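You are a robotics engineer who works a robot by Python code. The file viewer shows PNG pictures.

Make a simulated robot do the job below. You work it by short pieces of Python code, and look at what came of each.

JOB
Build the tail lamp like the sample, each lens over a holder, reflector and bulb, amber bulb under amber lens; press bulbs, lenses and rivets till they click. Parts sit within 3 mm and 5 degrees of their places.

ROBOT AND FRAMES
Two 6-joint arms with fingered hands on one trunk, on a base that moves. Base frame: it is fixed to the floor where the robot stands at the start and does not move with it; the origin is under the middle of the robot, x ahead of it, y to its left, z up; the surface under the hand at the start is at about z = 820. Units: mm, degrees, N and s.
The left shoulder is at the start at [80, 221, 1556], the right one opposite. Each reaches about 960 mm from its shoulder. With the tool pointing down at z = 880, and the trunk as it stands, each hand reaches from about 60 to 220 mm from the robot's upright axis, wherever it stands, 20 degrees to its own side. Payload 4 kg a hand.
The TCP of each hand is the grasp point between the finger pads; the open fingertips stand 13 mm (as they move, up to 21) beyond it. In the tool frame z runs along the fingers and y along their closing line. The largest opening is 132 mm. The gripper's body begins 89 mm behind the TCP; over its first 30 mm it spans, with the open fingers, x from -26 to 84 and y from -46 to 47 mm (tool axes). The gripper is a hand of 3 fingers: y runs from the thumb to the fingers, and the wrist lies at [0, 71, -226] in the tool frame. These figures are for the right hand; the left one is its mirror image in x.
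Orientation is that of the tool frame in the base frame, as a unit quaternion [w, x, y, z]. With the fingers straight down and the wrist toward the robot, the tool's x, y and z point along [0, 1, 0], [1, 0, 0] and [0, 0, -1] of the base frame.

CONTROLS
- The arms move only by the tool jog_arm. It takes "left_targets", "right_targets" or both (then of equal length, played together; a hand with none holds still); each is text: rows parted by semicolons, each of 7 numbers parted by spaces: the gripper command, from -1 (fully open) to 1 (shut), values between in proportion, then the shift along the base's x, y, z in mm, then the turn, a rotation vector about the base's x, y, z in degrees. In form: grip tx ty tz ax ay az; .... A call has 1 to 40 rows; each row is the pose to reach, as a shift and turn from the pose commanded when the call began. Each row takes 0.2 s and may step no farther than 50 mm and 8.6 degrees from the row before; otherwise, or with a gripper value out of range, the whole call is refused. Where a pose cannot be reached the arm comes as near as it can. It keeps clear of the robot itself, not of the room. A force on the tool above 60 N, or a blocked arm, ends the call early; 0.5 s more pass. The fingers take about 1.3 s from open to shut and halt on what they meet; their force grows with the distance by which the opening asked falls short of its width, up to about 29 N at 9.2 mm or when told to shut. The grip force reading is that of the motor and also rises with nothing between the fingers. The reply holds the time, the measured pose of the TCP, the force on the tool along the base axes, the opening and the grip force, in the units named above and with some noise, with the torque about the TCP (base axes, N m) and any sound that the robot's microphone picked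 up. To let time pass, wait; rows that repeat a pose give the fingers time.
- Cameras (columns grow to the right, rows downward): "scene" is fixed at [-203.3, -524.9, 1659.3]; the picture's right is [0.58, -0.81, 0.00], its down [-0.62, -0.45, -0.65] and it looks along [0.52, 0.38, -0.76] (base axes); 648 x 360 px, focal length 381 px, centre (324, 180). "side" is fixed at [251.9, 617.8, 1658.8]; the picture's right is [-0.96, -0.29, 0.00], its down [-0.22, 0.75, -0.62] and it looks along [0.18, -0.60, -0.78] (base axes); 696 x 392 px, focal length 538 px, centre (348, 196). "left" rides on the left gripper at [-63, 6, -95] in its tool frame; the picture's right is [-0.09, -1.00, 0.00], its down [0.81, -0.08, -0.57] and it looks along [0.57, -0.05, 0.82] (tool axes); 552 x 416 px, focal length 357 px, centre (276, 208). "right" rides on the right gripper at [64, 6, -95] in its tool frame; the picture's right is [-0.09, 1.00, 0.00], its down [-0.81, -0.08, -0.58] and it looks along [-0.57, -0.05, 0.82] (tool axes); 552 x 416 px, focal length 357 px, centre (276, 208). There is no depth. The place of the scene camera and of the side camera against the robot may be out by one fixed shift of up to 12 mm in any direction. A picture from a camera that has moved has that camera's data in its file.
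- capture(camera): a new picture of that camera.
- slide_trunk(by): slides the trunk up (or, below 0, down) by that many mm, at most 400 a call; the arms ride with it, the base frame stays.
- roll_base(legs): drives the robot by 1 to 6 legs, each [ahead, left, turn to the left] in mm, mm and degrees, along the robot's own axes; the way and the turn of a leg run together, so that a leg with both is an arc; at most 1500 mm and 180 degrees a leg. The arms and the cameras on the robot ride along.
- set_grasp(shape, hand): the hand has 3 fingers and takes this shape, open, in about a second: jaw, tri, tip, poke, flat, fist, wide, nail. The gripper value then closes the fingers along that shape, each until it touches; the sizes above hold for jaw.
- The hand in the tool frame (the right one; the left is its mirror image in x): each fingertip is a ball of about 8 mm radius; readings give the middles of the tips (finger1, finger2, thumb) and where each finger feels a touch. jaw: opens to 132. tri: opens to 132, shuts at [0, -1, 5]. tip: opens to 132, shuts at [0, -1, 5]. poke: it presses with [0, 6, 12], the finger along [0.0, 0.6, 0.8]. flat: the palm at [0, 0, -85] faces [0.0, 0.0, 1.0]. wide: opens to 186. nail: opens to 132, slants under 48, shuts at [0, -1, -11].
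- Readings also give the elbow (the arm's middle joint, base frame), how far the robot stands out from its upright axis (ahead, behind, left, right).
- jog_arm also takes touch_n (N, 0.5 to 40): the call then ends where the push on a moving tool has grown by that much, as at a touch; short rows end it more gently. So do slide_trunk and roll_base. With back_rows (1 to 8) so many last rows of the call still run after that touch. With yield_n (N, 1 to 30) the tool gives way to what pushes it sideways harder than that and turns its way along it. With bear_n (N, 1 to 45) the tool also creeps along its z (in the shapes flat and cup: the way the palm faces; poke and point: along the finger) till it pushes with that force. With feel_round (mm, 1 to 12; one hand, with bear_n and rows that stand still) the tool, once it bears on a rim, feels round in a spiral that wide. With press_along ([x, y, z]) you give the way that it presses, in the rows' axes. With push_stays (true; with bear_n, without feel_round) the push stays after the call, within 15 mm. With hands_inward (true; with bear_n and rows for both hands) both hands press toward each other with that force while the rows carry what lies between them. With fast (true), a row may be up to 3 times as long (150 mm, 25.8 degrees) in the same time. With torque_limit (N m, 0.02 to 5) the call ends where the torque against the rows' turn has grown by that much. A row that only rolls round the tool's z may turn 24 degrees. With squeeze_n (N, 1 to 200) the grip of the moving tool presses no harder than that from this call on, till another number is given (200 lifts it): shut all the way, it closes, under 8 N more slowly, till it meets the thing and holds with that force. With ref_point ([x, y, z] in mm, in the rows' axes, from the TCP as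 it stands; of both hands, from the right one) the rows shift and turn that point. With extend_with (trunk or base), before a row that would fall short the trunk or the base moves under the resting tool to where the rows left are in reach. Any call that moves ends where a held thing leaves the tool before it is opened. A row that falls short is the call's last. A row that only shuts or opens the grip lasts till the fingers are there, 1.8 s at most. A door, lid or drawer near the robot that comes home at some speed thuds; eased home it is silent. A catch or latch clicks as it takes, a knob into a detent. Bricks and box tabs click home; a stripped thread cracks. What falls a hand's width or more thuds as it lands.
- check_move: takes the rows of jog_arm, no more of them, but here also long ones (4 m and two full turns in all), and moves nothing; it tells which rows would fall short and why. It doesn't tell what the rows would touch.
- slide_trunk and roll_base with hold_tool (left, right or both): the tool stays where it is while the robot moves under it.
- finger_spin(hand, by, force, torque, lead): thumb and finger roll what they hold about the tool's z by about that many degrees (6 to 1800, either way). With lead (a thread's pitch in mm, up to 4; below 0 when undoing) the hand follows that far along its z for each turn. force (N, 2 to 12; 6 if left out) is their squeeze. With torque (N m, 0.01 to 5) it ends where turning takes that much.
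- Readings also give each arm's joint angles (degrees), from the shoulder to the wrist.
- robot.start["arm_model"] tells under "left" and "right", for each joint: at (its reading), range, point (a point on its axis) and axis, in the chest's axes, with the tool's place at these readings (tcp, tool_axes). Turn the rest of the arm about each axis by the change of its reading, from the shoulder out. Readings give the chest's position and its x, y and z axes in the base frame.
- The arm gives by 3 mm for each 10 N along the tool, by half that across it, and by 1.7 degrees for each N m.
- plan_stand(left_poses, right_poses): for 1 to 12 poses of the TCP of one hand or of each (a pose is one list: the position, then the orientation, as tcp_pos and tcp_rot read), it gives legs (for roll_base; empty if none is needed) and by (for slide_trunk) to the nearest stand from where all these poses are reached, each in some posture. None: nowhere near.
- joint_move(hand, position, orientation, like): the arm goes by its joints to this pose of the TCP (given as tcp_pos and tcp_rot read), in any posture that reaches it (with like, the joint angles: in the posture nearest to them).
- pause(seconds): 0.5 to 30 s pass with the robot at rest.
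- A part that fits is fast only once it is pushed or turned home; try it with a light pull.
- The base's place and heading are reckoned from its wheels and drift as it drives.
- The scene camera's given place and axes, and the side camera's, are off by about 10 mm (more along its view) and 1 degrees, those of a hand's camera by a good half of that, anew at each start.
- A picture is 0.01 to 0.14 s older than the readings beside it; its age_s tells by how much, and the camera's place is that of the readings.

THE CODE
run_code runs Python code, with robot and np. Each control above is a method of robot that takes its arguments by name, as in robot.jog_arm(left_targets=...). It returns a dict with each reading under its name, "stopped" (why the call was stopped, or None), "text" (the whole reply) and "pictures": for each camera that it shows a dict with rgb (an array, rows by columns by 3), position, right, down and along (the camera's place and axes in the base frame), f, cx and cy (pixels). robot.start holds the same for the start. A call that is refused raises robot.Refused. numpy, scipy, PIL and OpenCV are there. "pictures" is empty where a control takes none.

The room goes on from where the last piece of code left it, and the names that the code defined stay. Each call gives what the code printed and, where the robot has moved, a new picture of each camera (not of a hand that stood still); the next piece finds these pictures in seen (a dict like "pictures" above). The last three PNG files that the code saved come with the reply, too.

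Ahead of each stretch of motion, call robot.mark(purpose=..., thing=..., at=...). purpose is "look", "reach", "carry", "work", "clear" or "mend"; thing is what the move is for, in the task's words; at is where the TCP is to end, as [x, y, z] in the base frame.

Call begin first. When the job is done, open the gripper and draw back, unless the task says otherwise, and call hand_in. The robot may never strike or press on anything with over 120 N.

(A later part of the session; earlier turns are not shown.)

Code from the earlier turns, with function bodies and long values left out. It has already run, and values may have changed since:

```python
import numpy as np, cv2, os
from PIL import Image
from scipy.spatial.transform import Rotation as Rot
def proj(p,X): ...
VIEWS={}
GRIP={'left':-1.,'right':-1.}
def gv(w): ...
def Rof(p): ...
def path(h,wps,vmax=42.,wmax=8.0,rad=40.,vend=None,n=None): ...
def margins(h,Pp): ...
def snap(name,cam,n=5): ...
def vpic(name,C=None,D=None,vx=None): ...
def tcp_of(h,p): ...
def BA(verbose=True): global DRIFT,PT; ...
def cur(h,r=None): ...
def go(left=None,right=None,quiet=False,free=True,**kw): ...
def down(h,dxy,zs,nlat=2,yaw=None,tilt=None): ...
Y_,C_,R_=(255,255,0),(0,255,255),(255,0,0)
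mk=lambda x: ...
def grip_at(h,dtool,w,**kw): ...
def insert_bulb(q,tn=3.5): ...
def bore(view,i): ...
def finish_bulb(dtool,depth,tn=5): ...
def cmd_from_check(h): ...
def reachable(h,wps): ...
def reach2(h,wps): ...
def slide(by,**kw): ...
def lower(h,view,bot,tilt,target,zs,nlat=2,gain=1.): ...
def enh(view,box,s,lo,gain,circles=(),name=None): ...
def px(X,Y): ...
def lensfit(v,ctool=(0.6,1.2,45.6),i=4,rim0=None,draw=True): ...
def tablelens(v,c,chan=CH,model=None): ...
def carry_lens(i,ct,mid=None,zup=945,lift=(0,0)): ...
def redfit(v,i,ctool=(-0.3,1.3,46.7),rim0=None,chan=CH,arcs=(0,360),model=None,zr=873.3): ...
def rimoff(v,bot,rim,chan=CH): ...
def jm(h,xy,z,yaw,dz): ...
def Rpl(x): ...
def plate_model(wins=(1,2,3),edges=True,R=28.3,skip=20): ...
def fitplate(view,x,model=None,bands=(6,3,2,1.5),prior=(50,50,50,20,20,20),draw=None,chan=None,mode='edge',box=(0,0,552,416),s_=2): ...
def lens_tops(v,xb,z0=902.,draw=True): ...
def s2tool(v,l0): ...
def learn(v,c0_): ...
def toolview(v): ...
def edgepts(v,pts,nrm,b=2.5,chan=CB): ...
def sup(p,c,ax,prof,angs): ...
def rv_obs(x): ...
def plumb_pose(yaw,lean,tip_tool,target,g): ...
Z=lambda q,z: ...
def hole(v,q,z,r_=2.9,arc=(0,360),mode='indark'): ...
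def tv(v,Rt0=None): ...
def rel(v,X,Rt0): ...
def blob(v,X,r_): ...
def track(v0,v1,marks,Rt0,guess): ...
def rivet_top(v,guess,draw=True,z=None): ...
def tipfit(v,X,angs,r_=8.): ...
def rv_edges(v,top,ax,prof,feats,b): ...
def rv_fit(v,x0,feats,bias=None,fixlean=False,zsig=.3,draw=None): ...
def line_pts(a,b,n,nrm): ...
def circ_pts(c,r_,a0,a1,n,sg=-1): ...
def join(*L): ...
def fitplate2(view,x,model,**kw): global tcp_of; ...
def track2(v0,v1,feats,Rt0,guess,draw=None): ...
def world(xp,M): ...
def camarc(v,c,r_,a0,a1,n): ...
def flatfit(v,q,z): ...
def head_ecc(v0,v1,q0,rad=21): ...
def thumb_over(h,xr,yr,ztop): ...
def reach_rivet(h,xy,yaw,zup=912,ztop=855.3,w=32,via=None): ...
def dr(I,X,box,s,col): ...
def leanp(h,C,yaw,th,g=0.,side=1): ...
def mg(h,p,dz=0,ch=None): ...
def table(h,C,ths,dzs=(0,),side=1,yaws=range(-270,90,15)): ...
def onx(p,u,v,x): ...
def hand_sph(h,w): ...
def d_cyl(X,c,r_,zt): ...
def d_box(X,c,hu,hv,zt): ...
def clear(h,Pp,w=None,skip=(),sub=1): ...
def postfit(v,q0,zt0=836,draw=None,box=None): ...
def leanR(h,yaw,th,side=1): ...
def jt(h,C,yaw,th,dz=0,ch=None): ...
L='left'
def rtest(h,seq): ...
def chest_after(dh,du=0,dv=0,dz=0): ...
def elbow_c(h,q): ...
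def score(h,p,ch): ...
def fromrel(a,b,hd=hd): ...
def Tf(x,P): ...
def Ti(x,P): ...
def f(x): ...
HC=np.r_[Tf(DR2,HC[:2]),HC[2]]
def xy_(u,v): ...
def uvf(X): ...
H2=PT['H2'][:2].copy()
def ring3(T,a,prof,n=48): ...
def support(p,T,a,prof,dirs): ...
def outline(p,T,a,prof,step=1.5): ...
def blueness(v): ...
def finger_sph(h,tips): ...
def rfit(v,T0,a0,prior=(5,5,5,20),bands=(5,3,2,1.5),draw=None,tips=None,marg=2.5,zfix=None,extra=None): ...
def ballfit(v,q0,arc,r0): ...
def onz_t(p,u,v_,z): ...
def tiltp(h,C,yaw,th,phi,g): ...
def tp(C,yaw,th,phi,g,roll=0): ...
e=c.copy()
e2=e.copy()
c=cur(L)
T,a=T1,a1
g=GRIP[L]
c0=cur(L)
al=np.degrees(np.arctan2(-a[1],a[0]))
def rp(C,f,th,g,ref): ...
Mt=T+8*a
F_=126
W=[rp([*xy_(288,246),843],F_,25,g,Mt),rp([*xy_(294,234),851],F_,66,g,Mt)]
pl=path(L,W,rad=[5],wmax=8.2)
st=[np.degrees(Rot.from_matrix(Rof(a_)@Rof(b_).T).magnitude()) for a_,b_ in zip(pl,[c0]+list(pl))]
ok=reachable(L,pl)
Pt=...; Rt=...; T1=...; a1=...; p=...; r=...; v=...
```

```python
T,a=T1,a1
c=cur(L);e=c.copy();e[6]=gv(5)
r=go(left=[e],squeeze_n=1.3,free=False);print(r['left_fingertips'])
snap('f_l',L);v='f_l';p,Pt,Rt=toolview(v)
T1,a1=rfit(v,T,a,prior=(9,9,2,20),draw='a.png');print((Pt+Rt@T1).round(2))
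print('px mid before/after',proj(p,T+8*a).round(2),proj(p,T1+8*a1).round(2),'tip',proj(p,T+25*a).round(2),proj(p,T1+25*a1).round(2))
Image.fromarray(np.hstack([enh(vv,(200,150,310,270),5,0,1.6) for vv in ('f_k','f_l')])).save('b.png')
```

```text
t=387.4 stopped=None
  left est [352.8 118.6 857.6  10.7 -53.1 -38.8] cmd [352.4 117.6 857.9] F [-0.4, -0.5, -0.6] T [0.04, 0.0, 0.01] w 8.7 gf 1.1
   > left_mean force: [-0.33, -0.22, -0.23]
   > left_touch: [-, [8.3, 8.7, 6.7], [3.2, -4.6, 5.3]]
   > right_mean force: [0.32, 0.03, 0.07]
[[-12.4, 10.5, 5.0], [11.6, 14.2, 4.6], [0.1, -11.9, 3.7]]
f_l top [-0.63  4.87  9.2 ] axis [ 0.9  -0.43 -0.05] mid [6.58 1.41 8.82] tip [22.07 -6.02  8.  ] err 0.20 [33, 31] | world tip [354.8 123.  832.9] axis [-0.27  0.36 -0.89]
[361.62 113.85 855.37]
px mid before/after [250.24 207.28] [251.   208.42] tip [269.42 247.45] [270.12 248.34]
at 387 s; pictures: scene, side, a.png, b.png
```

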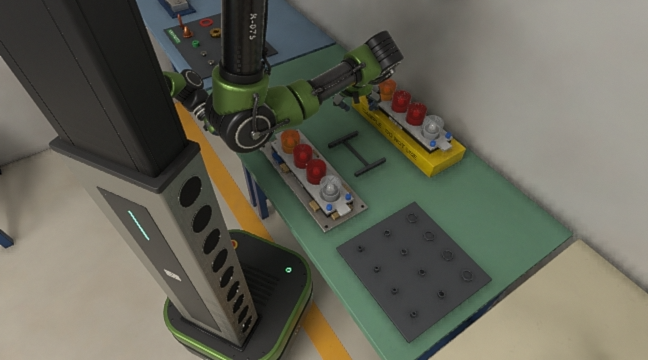

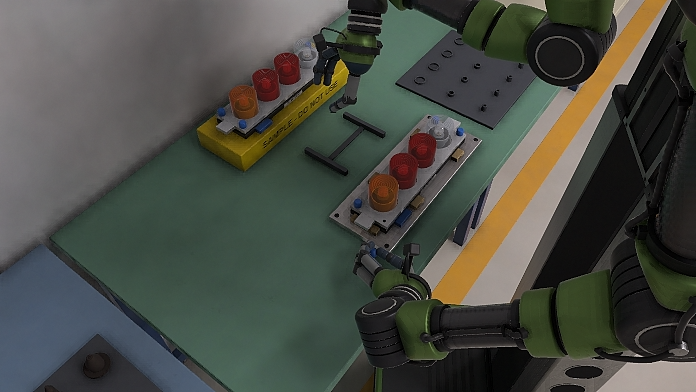

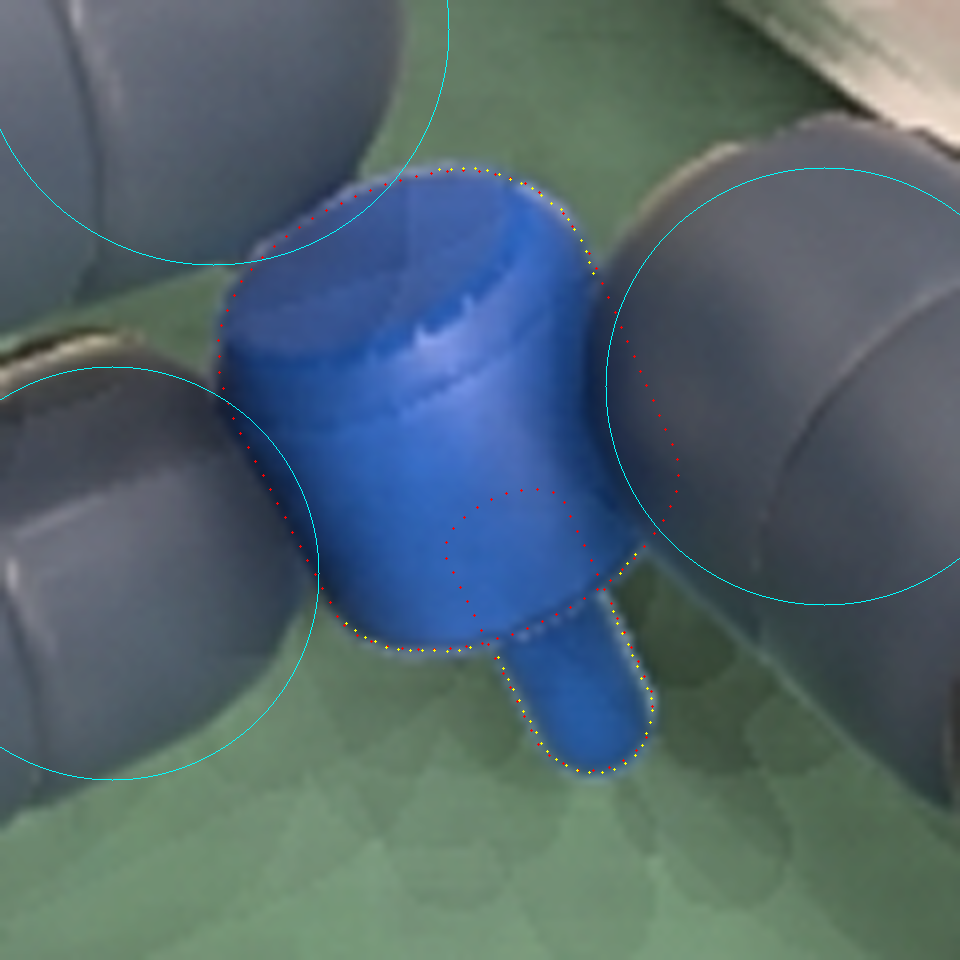

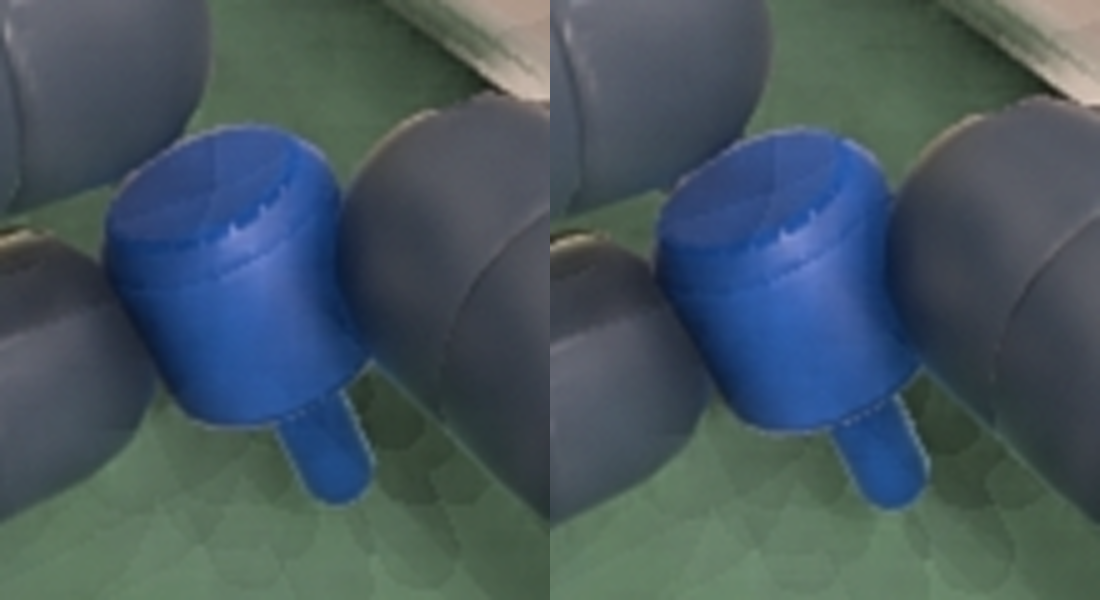

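```python
T,a=T1+np.array([-.65,.05,-1.1]),a1;g=GRIP[L];c0=cur(L);TIP=T+25.3*a
W=[rp([*xy_(303,208),866],F_,79,g,TIP),rp([*H2,866.5],F_,86,g,TIP),rp([*H2,863.5],F_,86,g,TIP)]
pl=path(L,W,rad=[16,3],vmax=24)
ok=reachable(L,pl);print(len(pl),ok,margins(L,pl));print(clear(L,pl,10));print([uvf(q[:3]+Rof(q)@TIP).tolist() for q in pl])
if ok=='ok':
    r=go(left=pl,free=False);print(r['left_fingertips'])
    snap('f_m',L);v='f_m';p,Pt,Rt=toolview(v)
    T2,a2=rfit(v,T1,a1,prior=(9,9,2,20),draw='a.png')
    print('px mid before/after',proj(p,T1+8*a1).round(2),proj(p,T2+8*a2).round(2),'tip',proj(p,T1+25*a1).round(2),proj(p,T2+25*a2).round(2))
    enh(v,(0,0,552,416),2,0,1.3,[(np.r_[H2,856.5],3.05,R_)],name='b.png')
```

```text
6 ok 35/5 36/5 38/5 43/5 46/5 47/5
17:plate 19:brass 19:bezel 18:bezel 13:S1 11:S1
[[290.4, 233.0, 840.1], [296.5, 220.8, 852.6], [304.6, 202.0, 864.7], [311.4, 180.6, 866.3], [315.4, 167.7, 866.4], [316.1, 165.6, 863.5]]
t=389.0 stopped=None
  left est [350.2  47.6 885.3  10.7 -69.6 -50.8] cmd [349.3  46.4 885.9] F [-0.8, -0.6, -0.2] T [-0.01, -0.03, 0.01] w 7.5 gf 1.2
   > left_touch: [-, [9.3, 7.9, 6.9], [3.6, -5.6, 6.1]]
[[-12.4, 10.5, 5.0], [11.6, 14.2, 4.6], [0.1, -11.9, 3.7]]
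f_m top [-0.92  4.78  9.17] axis [ 0.9  -0.44 -0.05] mid [6.27 1.3  8.74] tip [21.72 -6.19  7.83] err 0.30 [31, 32] | world tip [356.4  45.1 862. ] axis [-0.08  0.09 -0.99]
px mid before/after [250.97 208.33] [251.37 207.7 ] tip [270.08 248.26] [270.68 247.88]
at 389 s; pictures: scene, left, side, a.png, b.png
```

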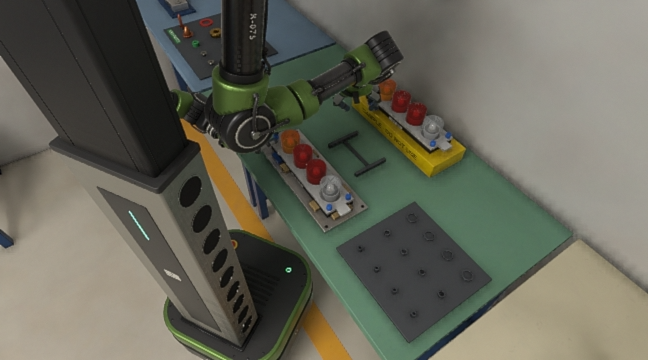

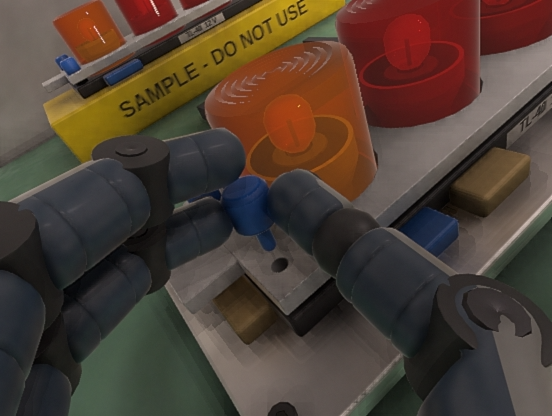

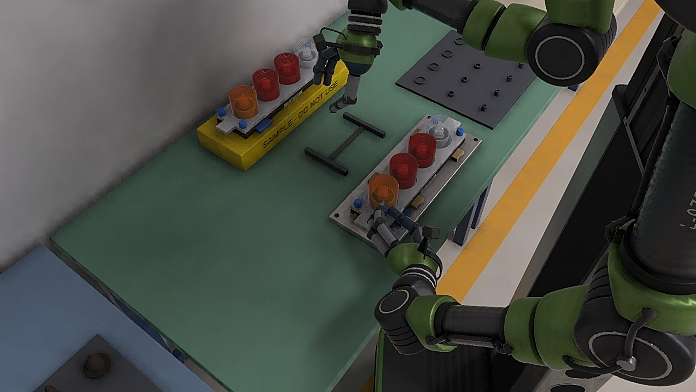

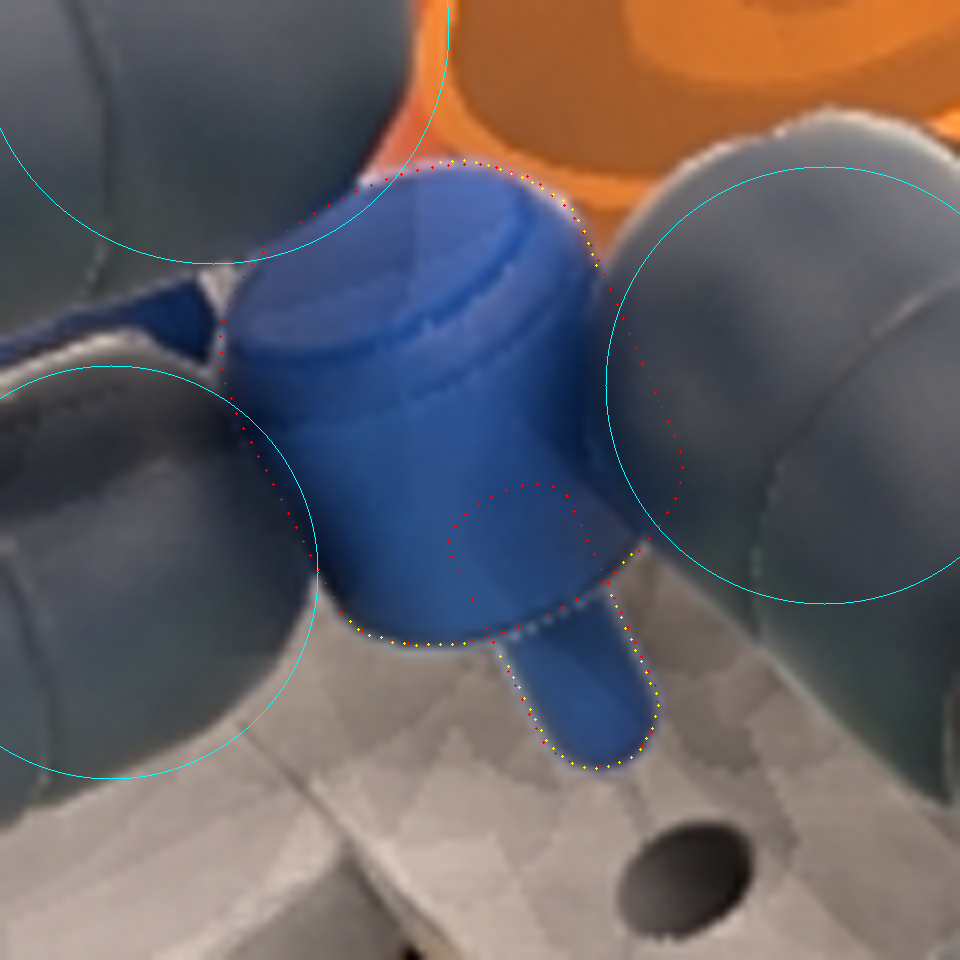

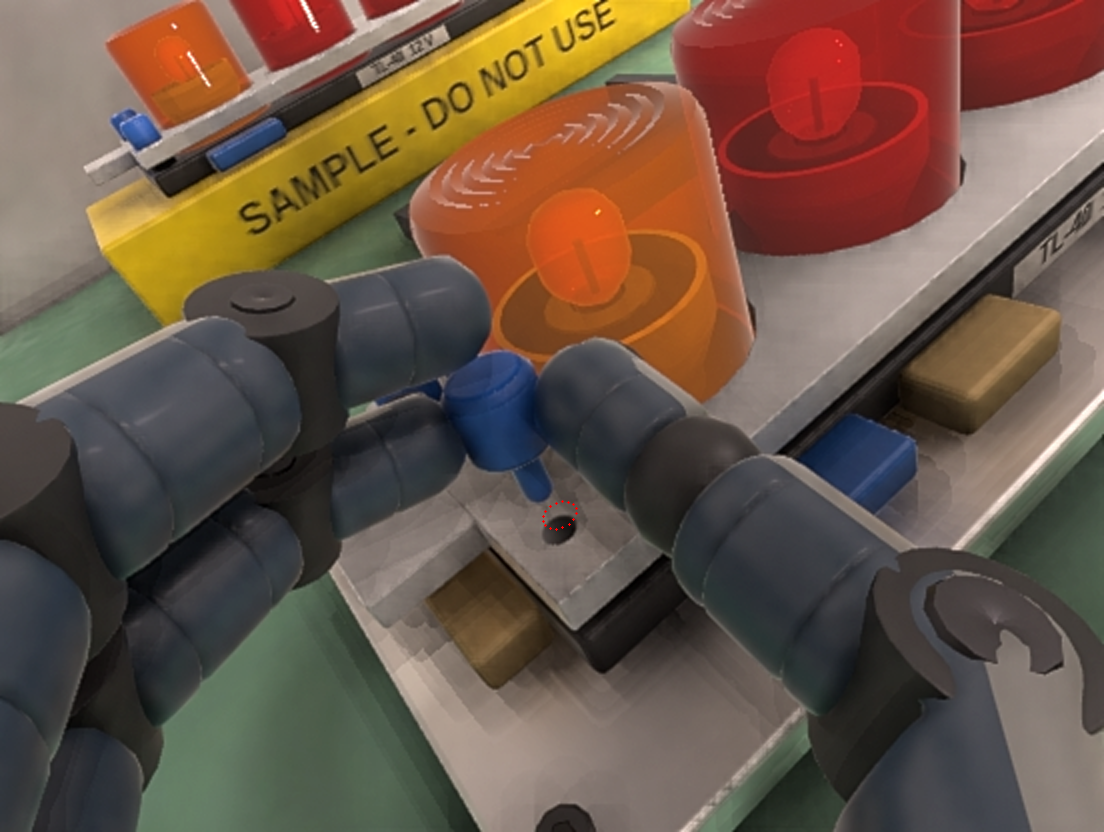

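```python
pv=vpic(v);hq=hole(v,(279.8,264.8),855.0,3.05);print('hole at z 855',hq)
x0=np.r_[HC[:2],855.0,0,0,0];x0[:2]+=hq[0][:2]-world(x0,(np.array([[-30,140.8,0.]]),np.zeros((1,3))))[0][0][:2]
parts={'side near':line_pts([-42,147,0],[-42,127,0],14,[-1,0,0]),'side far':line_pts([-42,78,0],[-42,-20,0],24,[-1,0,0]),
 'side bot near':line_pts([-42,147,-7.5],[-42,124,-7.5],12,[-1,0,0]),'side bot far':line_pts([-42,78,-7.5],[-42,-5,-7.5],20,[-1,0,0]),
 'end bot':line_pts([-40,150,-7.5],[-19,150,-7.5],14,[0,1,0]),'hole':circ_pts([-30,140.8,0],3.05,0,345,24),
 'F4':circ_pts([-57.6,170.1,-22.3],4.9,200,350,16,1),'tab':line_pts([-15.3,153,0],[-15.3,171,0],10,[-1,0,0])}
I=enh(v,(150,60,552,416),3,0,1.5);p=pv
for k,M in parts.items(): dr(I,world(x0,M)[0],(150,60),3,R_)
for k in ('S1','S2'): dr(I,circ_pts(np.r_[PT[k][:2]+x0[:2]-HC[:2],855],27.3,0,355,72)[0],(150,60),3,Y_)
Image.fromarray(I).save('a.png')
```

```text
hole at z 855 (array([354.93,  46.26, 855.  ]), 0.20065583126650594)
at 389 s; pictures: a.png
```

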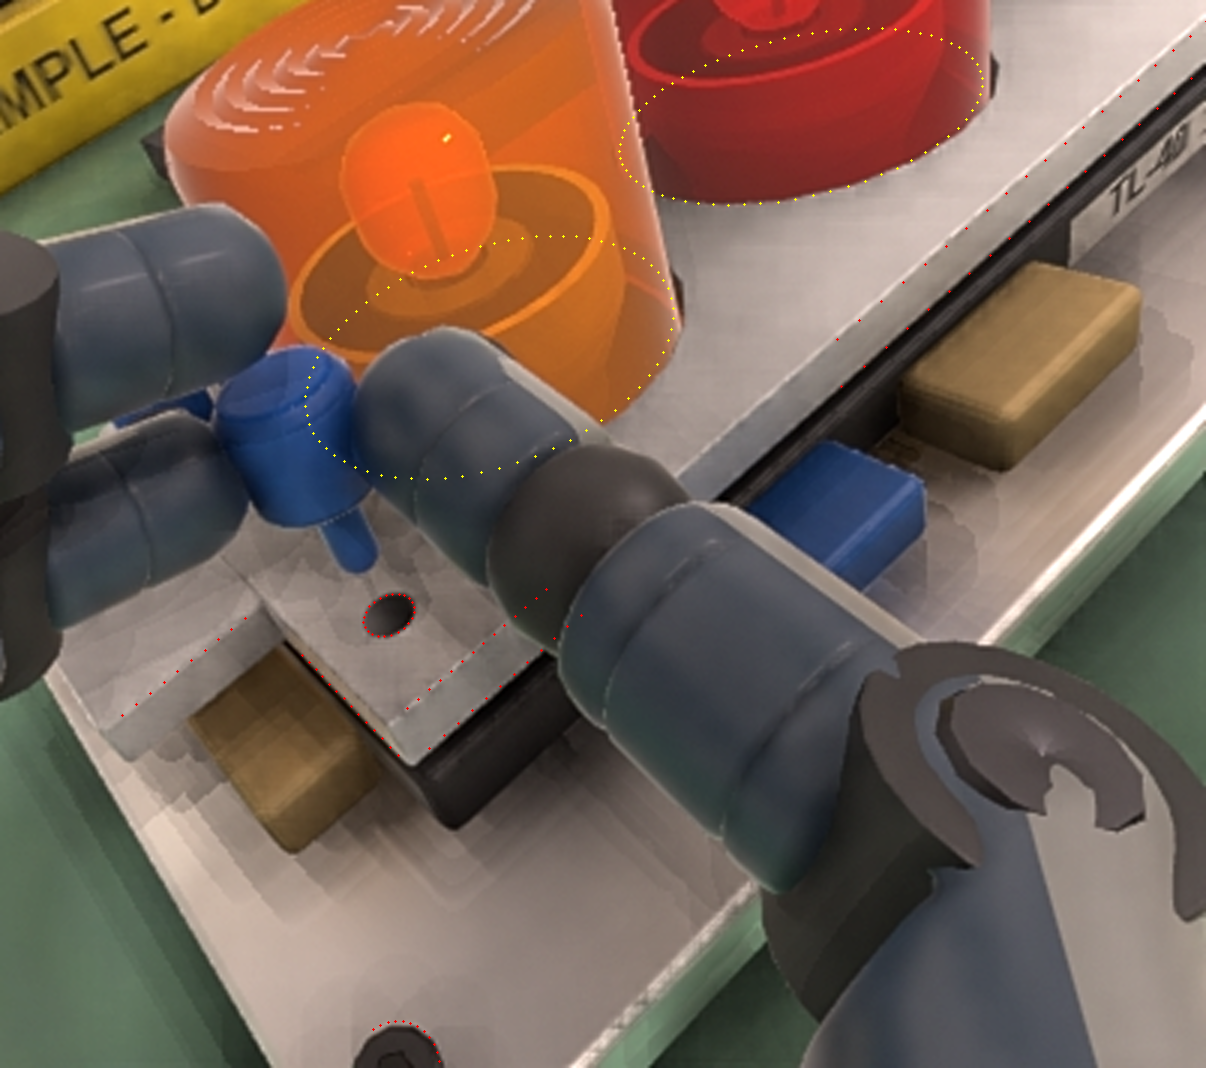

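```python
parts['side near']=line_pts([-42,147,0],[-42,131,0],12,[-1,0,0]);parts['side bot near']=line_pts([-42,147,-7.5],[-42,128,-7.5],12,[-1,0,0])
parts['F4']=circ_pts([-57.6,170.1,-22.3],4.9,215,340,16,1)
parts['S2']=circ_pts([0,33.95,0],27.5,110,170,14,1);parts['S1']=circ_pts([0,101.8,0],27.5,160,195,10,1)
Pt,Rt0=tcp_of(L,VIEWS[v]['pic'])
for keys,pri in ((list(parts),(50,50,5,.5,.5,.5)),(list(parts),(50,50,5,.05,.05,.05)),([k for k in parts if k not in('S1','S2','F4')],(50,50,5,.5,.5,.5))):
    xp=fitplate2(v,x0,join(*[parts[k] for k in keys]),bands=(3,2,1.5),prior=pri)
    H=world(xp,(np.array([[-30,140.8,0.]]),np.zeros((1,3))))[0][0];print('   hole',H.round(2),hole(v,(279.8,264.8),H[2],3.05)[0].round(2))
p,Pt,Rt=toolview(v)
for zt in (7.4,7.9,8.7):
    Tz,az=rfit(v,T2+np.array([.68,-.03,1])*(zt-8.74),a2,prior=(9,9,.02,20))
```

```text
f_m centre [334.57 -95.99 855.58] uv [344.7  26.7 855.6] yaw,pitch(about u),roll(about v) [ 0.23 -0.1   0.37] | tool [-22.02 -97.1  109.13] yaw in tool 41.94 pitch -31.93 roll 47.44 err 0.17
   hole [354.32  46.61 855.53] [354.5   46.56 855.53]
f_m centre [334.8  -96.02 855.55] uv [344.9  26.7 855.5] yaw,pitch(about u),roll(about v) [ 0.32 -0.    0.  ] | tool [-21.92 -96.96 109.29] yaw in tool 41.93 pitch -32.01 roll 47.36 err 0.18
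   hole [354.31  46.62 855.54] [354.5   46.56 855.54]
f_m centre [333.63 -95.64 856.89] uv [343.7  26.7 856.9] yaw,pitch(about u),roll(about v) [ 0.01 -0.42  0.45] | tool [-23.38 -97.06 108.21] yaw in tool 41.91 pitch -31.72 roll 47.57 err 0.12
   hole [353.93  46.88 856.08] [354.06  46.87 856.08]
f_m top [-1.98  4.89  7.73] axis [ 0.9  -0.44 -0.04] mid [5.22 1.41 7.4 ] tip [20.68 -6.09  6.7 ] err 0.30 [33, 31] | world tip [355.5  45.8 863.1] axis [-0.07  0.08 -0.99]
f_m top [-1.57  4.86  8.28] axis [ 0.9  -0.44 -0.05] mid [5.61 1.37 7.9 ] tip [21.06 -6.15  7.09] err 0.25 [31, 31] | world tip [355.8  45.6 862.7] axis [-0.07  0.09 -0.99]
f_m top [-0.95  4.79  9.13] axis [ 0.9  -0.44 -0.05] mid [6.24 1.3  8.7 ] tip [21.69 -6.19  7.79] err 0.25 [30, 32] | world tip [356.4  45.2 862. ] axis [-0.08  0.09 -0.99]
at 389 s; pictures: none, as the robot has not moved
```

```python
Hw=np.array([354.4,46.6,855.6]);Ht0=Rt.T@(Hw-Pt)
Tm,am=rfit('f_m',T2+np.array([.68,-.03,1])*(7.9-8.74),a2,prior=(9,9,.02,20))
c=cur(L)
r=go(left=down(L,(-1.4,1.0),c[2]-np.array([2.6,4.4,5.0]),nlat=2),free=False)
snap('f_n',L);v='f_n';p,Pt,Rt=toolview(v)
FT2=world(xp,join(*[parts[k] for k in ('side near','side far','side bot near','side bot far','end bot','tab')],circ_pts([-30,140.8,0],3.05,100,260,14)))
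mv=track2('f_m','f_n',FT2,Rt0,[-1.4,1,-5])
Tn,an=rfit(v,Tm+[0,0,.1],am,prior=(9,9,.05,20),draw='a.png',extra=lambda q:q[:,1]<246)
need=Rt0@Ht0-mv-Rt0@(Tn+25.2*an);print('need',need.round(2))
q=proj(p,Rt0.T@(Rt0@Ht0-mv));print('hole px',q.round(1))
enh(v,(230,215,310,290),12,0,1.8,name='b.png')
```

```text
f_m top [-1.57  4.86  8.28] axis [ 0.9  -0.44 -0.05] mid [5.61 1.37 7.9 ] tip [21.06 -6.15  7.09] err 0.25 [31, 31] | world tip [355.8  45.6 862.7] axis [-0.07  0.09 -0.99]
t=389.7 stopped=None
  left est [347.2  47.8 880.2  10.5 -69.7 -50.4] cmd [347.9  47.4 880.9] F [0.1, 0.0, 0.4] T [0.01, 0.01, 0.02] w 7.5 gf 1.3
   > left_touch: [-, [9.1, 8.0, 7.5], [3.4, -4.9, 5.6]]
move [-2.55  0.99 -4.43  0.09] err 0.11 97
f_n top [-1.5   4.89  8.38] axis [ 0.9  -0.43 -0.05] mid [5.69 1.41 8.01] tip [21.16 -6.07  7.21] err 0.20 [31, 19] | world tip [352.9  45.5 858.1] axis [-0.07  0.09 -0.99]
need [ 0.95  0.07 -2.58]
hole px [271.  252.8]
at 390 s; pictures: scene, left, side, a.png, b.png
```

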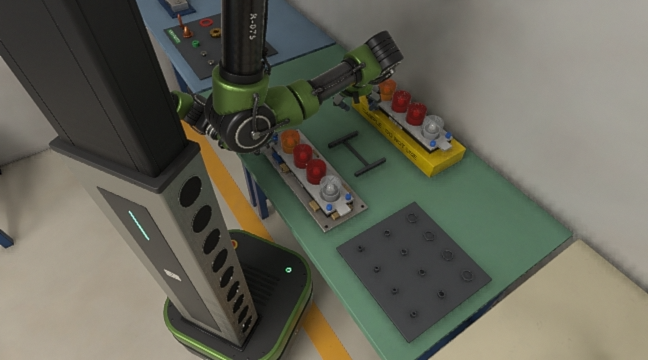

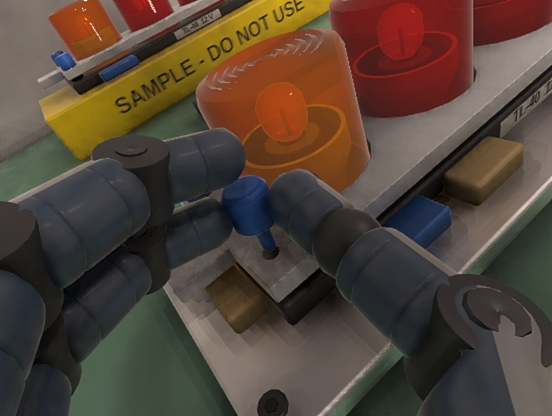

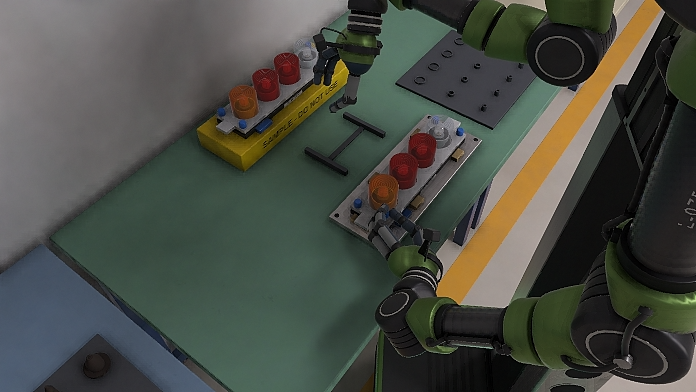

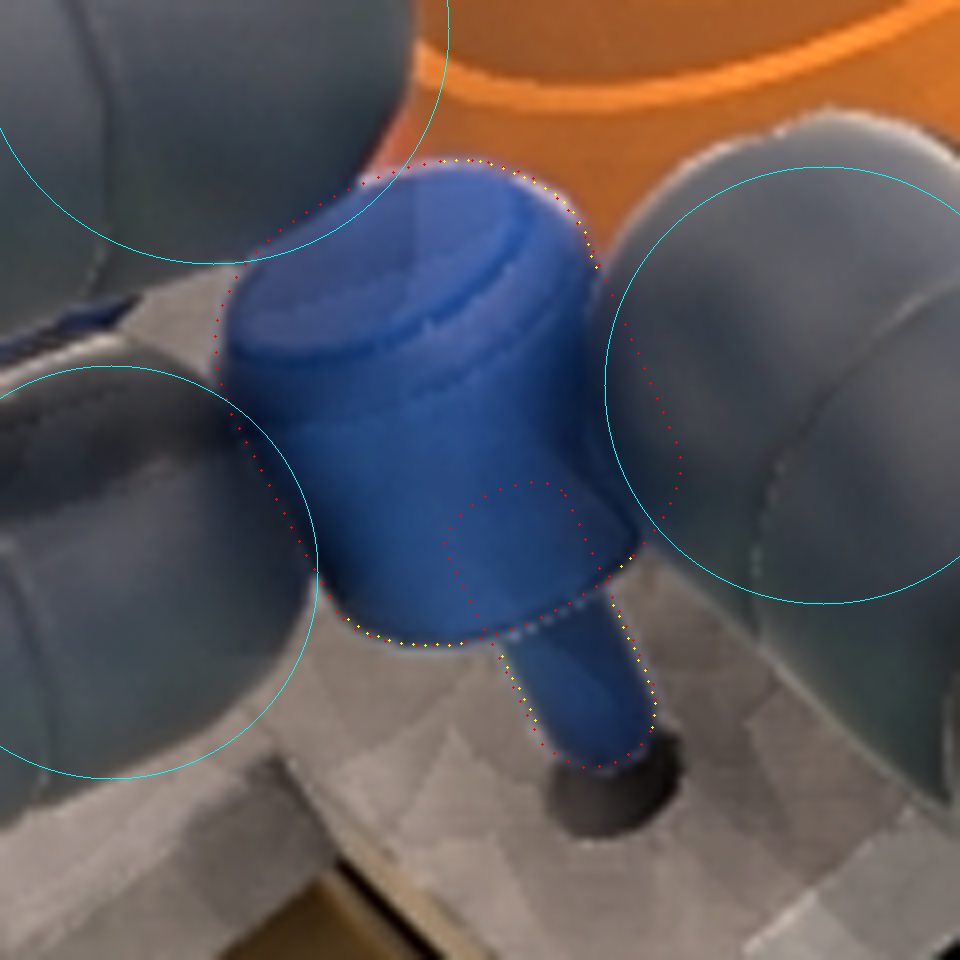

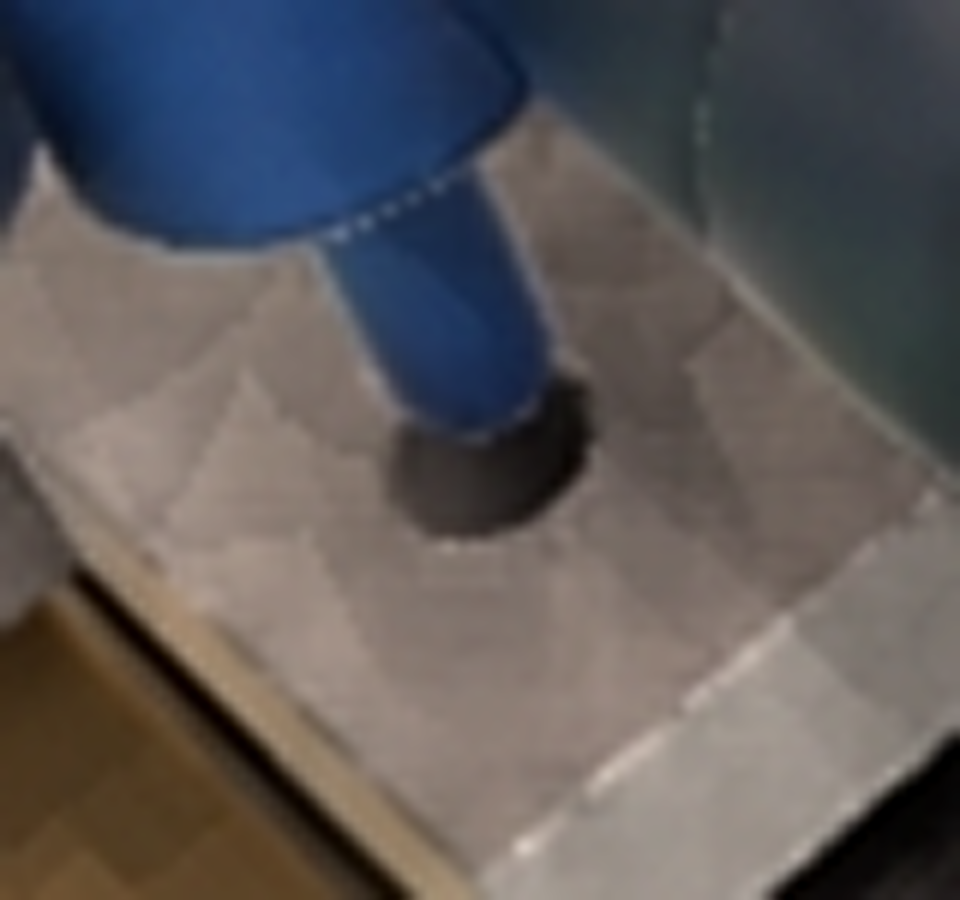

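```python
c=cur(L)
r=go(left=down(L,(0.7,0.05),c[2]-np.array([1.0,2.4,3.6,4.8]),nlat=1),free=False)
snap('f_o',L);v='f_o';p,Pt,Rt=toolview(v)
FT2=world(xp,join(*[parts[k] for k in ('side near','side far','side bot near','side bot far','end bot','tab')]))
mv=track2('f_m','f_o',FT2,Rt0,[-1.6,1,-9.4])
To,ao=rfit(v,Tn+[0,0,.1],an,prior=(9,9,.05,20),draw='a.png',extra=lambda q:q[:,1]<238)
need=Rt0@Ht0-mv-Rt0@(To+25.2*ao);print('need',need.round(2),'head need',(Rt0@Ht0-mv-Rt0@(To+8*ao)).round(2))
enh(v,(230,205,310,280),12,0,1.8,name='b.png')
```

```text
t=391.0 stopped=None
  left est [348.5  48.7 876.   10.6 -69.6 -50.6] cmd [348.6  47.5 876.1] F [-0.1, -0.1, -0.1] T [-0.02, -0.02, 0.04] w 7.5 gf 1.3
   > left_touch: [-, [9.0, 7.6, 7.1], [3.1, -4.7, 5.3]]
move [ -0.96   1.4  -10.95   0.07] err 0.16 82
f_o top [-1.56  4.86  8.11] axis [ 0.91 -0.42 -0.  ] mid [5.7  1.49 8.11] tip [21.3  -5.75  8.1 ] err 0.15 [33, 7] | world tip [355.5  45.6 853.4] axis [-0.03  0.06 -1.  ]
need [-1.44  0.17  3.99] head need [ -2.     1.21 -13.17]
at 391 s; pictures: scene, left, side, a.png, b.png
```

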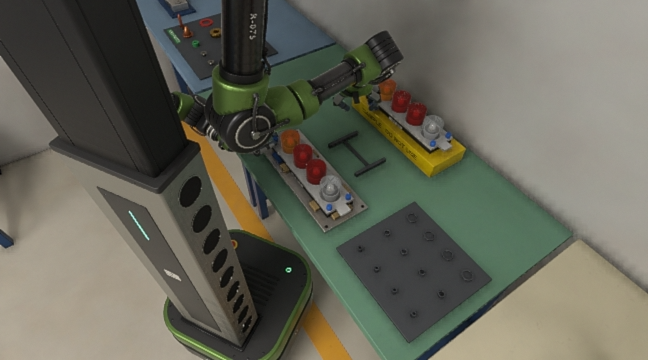

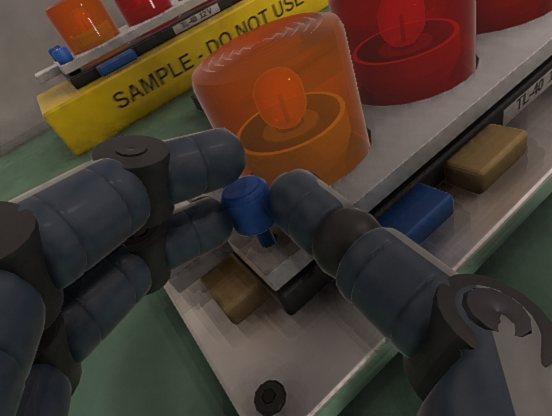

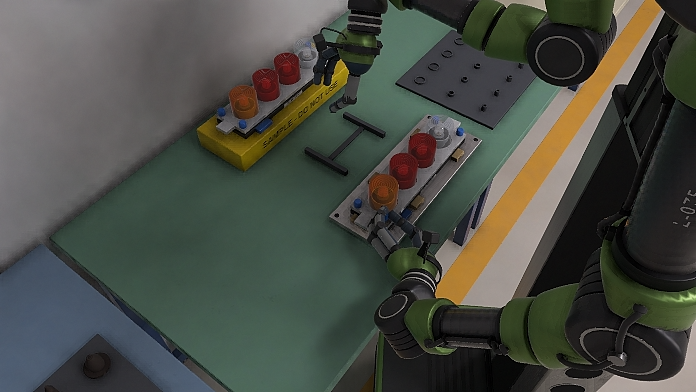

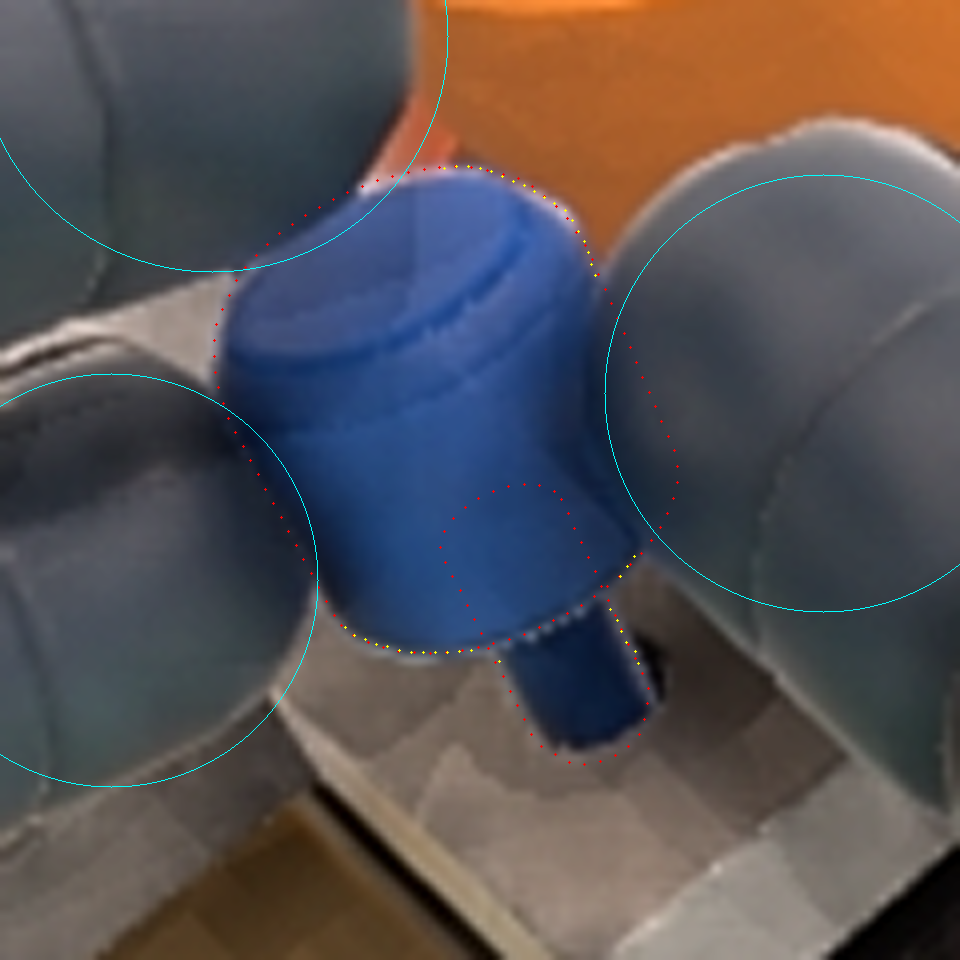

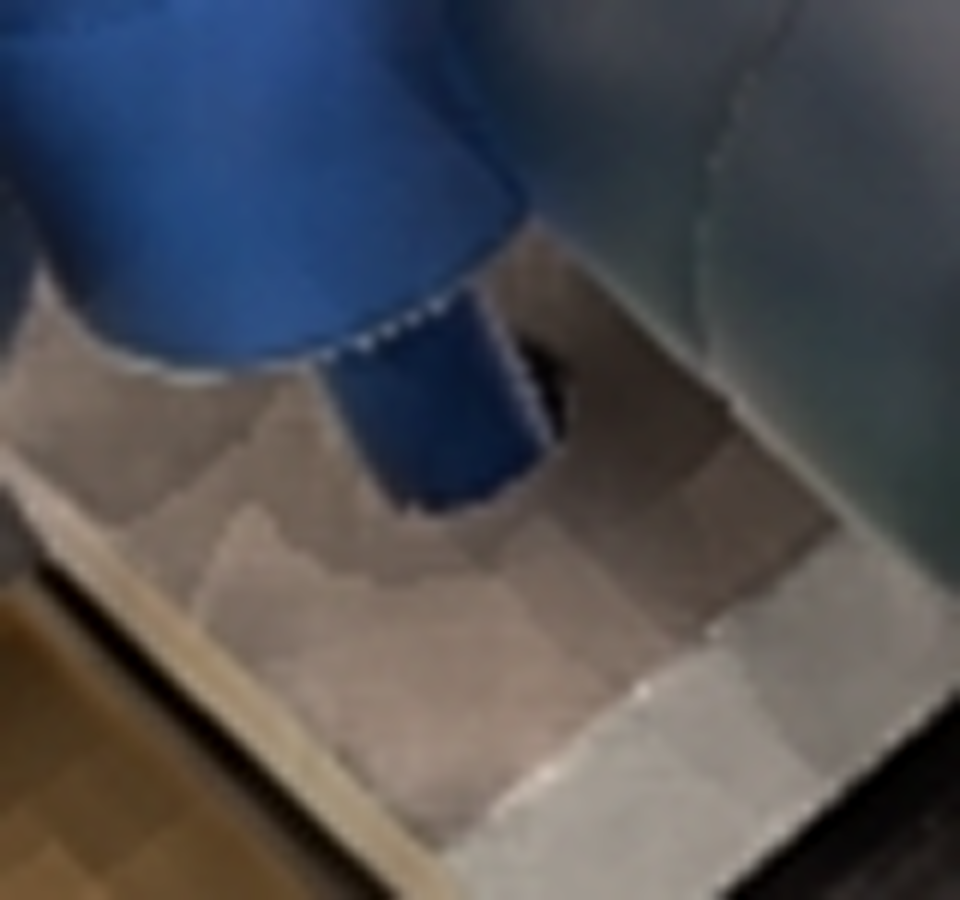

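```python
c=cur(L)
r=go(left=down(L,(-1.3,0.7),c[2]-np.array([0.8,1.8,2.8,3.6]),nlat=2),touch_n=2,free=False)
snap('f_p',L);v='f_p';p,Pt,Rt=toolview(v)
FT2=world(xp,join(*[parts[k] for k in ('side near','side far','side bot near','side bot far','end bot','tab')]))
mv=track2('f_m','f_p',FT2,Rt0,[-2.4,2,-14])
Tp,ap=rfit(v,To,ao,prior=(9,9,.05,20),draw='a.png',extra=lambda q:q[:,1]<234)
need=Rt0@Ht0-mv-Rt0@(Tp+25.2*ap);print('need',need.round(2),'head need',(Rt0@Ht0-mv-Rt0@(Tp+8*ap)).round(2))
```

```text
t=392.1 stopped=None
  left est [347.1  48.5 871.5  10.4 -69.6 -50.5] cmd [347.3  48.2 872.5] F [0.7, 0.4, -0.7] T [0.04, 0.0, -0.03] w 7.5 gf 1.4
   > left_touch: [-, [9.7, 8.8, 7.7], [2.4, -4.7, 5.6]]
move [ -3.22   1.94 -12.74   0.12] err 0.12 83
f_p top [-1.58  4.8   8.22] axis [ 0.92 -0.4  -0.01] mid [5.74 1.58 8.11] tip [21.49 -5.34  7.88] err 0.19 [23, 1] | world tip [354.4  46.9 848.6] axis [-0.02  0.09 -1.  ]
need [ 0.58 -0.81  5.76] head need [  0.17   0.62 -11.38]
at 392 s; pictures: scene, left, side, a.png
```

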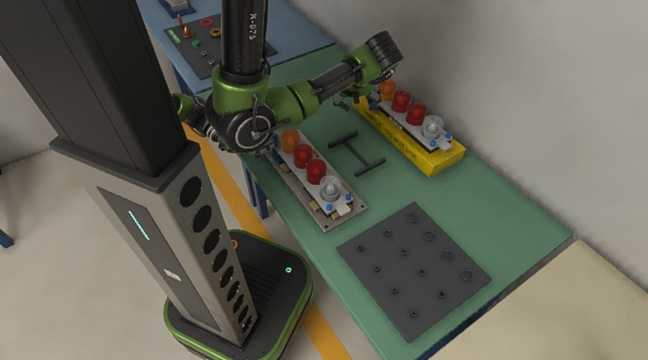

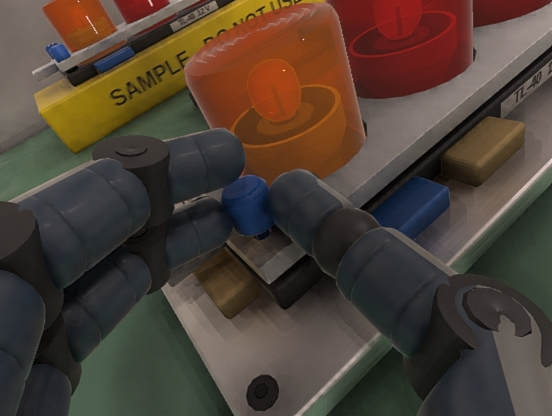

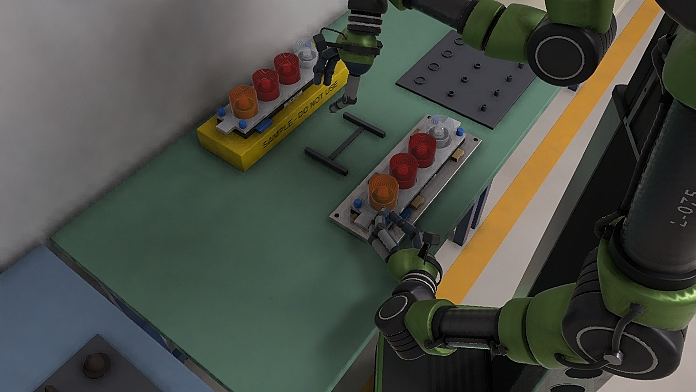

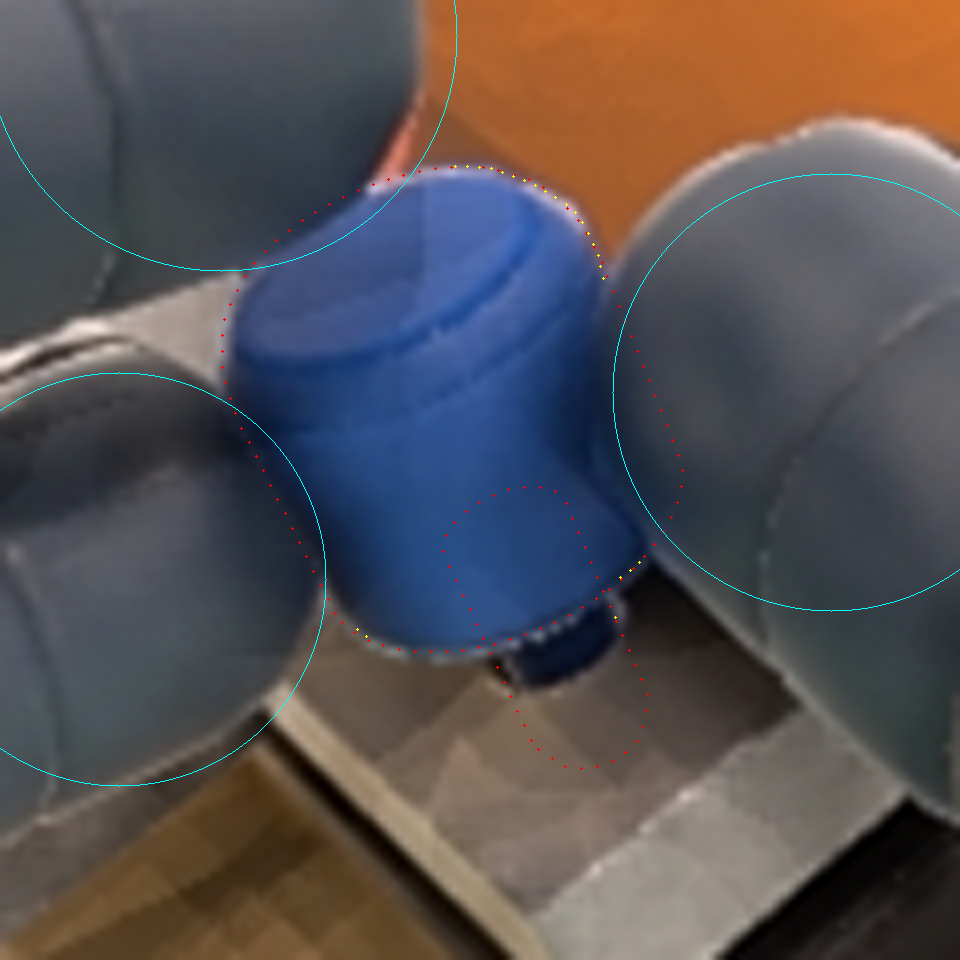

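```python
c=cur(L);P=[]
for w_,dz in ((5,-0.8),(5,-1.4),(12,-1.0),(17,0.2),(23,1.4),(23,1.4),(23,1.4)):
    e=c.copy();e[6]=gv(w_);e[2]+=dz;P.append(e)
r=go(left=P,free=False);print(r['left_fingertips'])
snap('f_q',L);v='f_q';p,Pt,Rt=toolview(v)
mv=track2('f_m','f_q',FT2,Rt0,[-3,2,-11.5])
Ht=Rt0.T@(Rt0@Ht0-mv);up=Rt0.T@np.array([0,0,1.])
Tq,aq=rfit(v,Ht+15*up,-up,prior=(9,9,9,8),bands=(8,5,3,2,1.5),draw='a.png',extra=lambda q:q[:,1]<proj(p,Ht)[1]+2)
print('top over hole',(Rt0@(Tq-Ht)).round(2))
```

```text
t=394.5 stopped=None
  left est [346.9  48.4 872.7  10.6 -69.8 -50.5] cmd [347.3  48.2 873.9] F [-1.5, 0.9, 3.8] T [-0.03, 0.09, 0.0] w 25.4 gf 0.0
   > left_mean force: [0.19, 1.13, 3.22]
   > left_touch: [-, -, [5.0, -25.6, 11.5]]
   > right_mean force: [0.02, 0.17, -0.31]
[[-12.2, 18.7, 4.9], [12.4, 19.6, 5.7], [0.1, -22.1, 4.1]]
move [ -3.32   1.83 -12.15  -0.01] err 0.10 84
f_q top [4.25 3.41 8.98] axis [ 0.91 -0.41  0.03] mid [11.53  0.11  9.21] tip [27.19 -6.99  9.69] err 0.10 [86, 0] | world tip [355.9  45.7 843.9] axis [-0.01  0.04 -1.  ]
top over hole [ 1.14 -0.95 14.04]
at 394 s; pictures: scene, left, side, a.png
```

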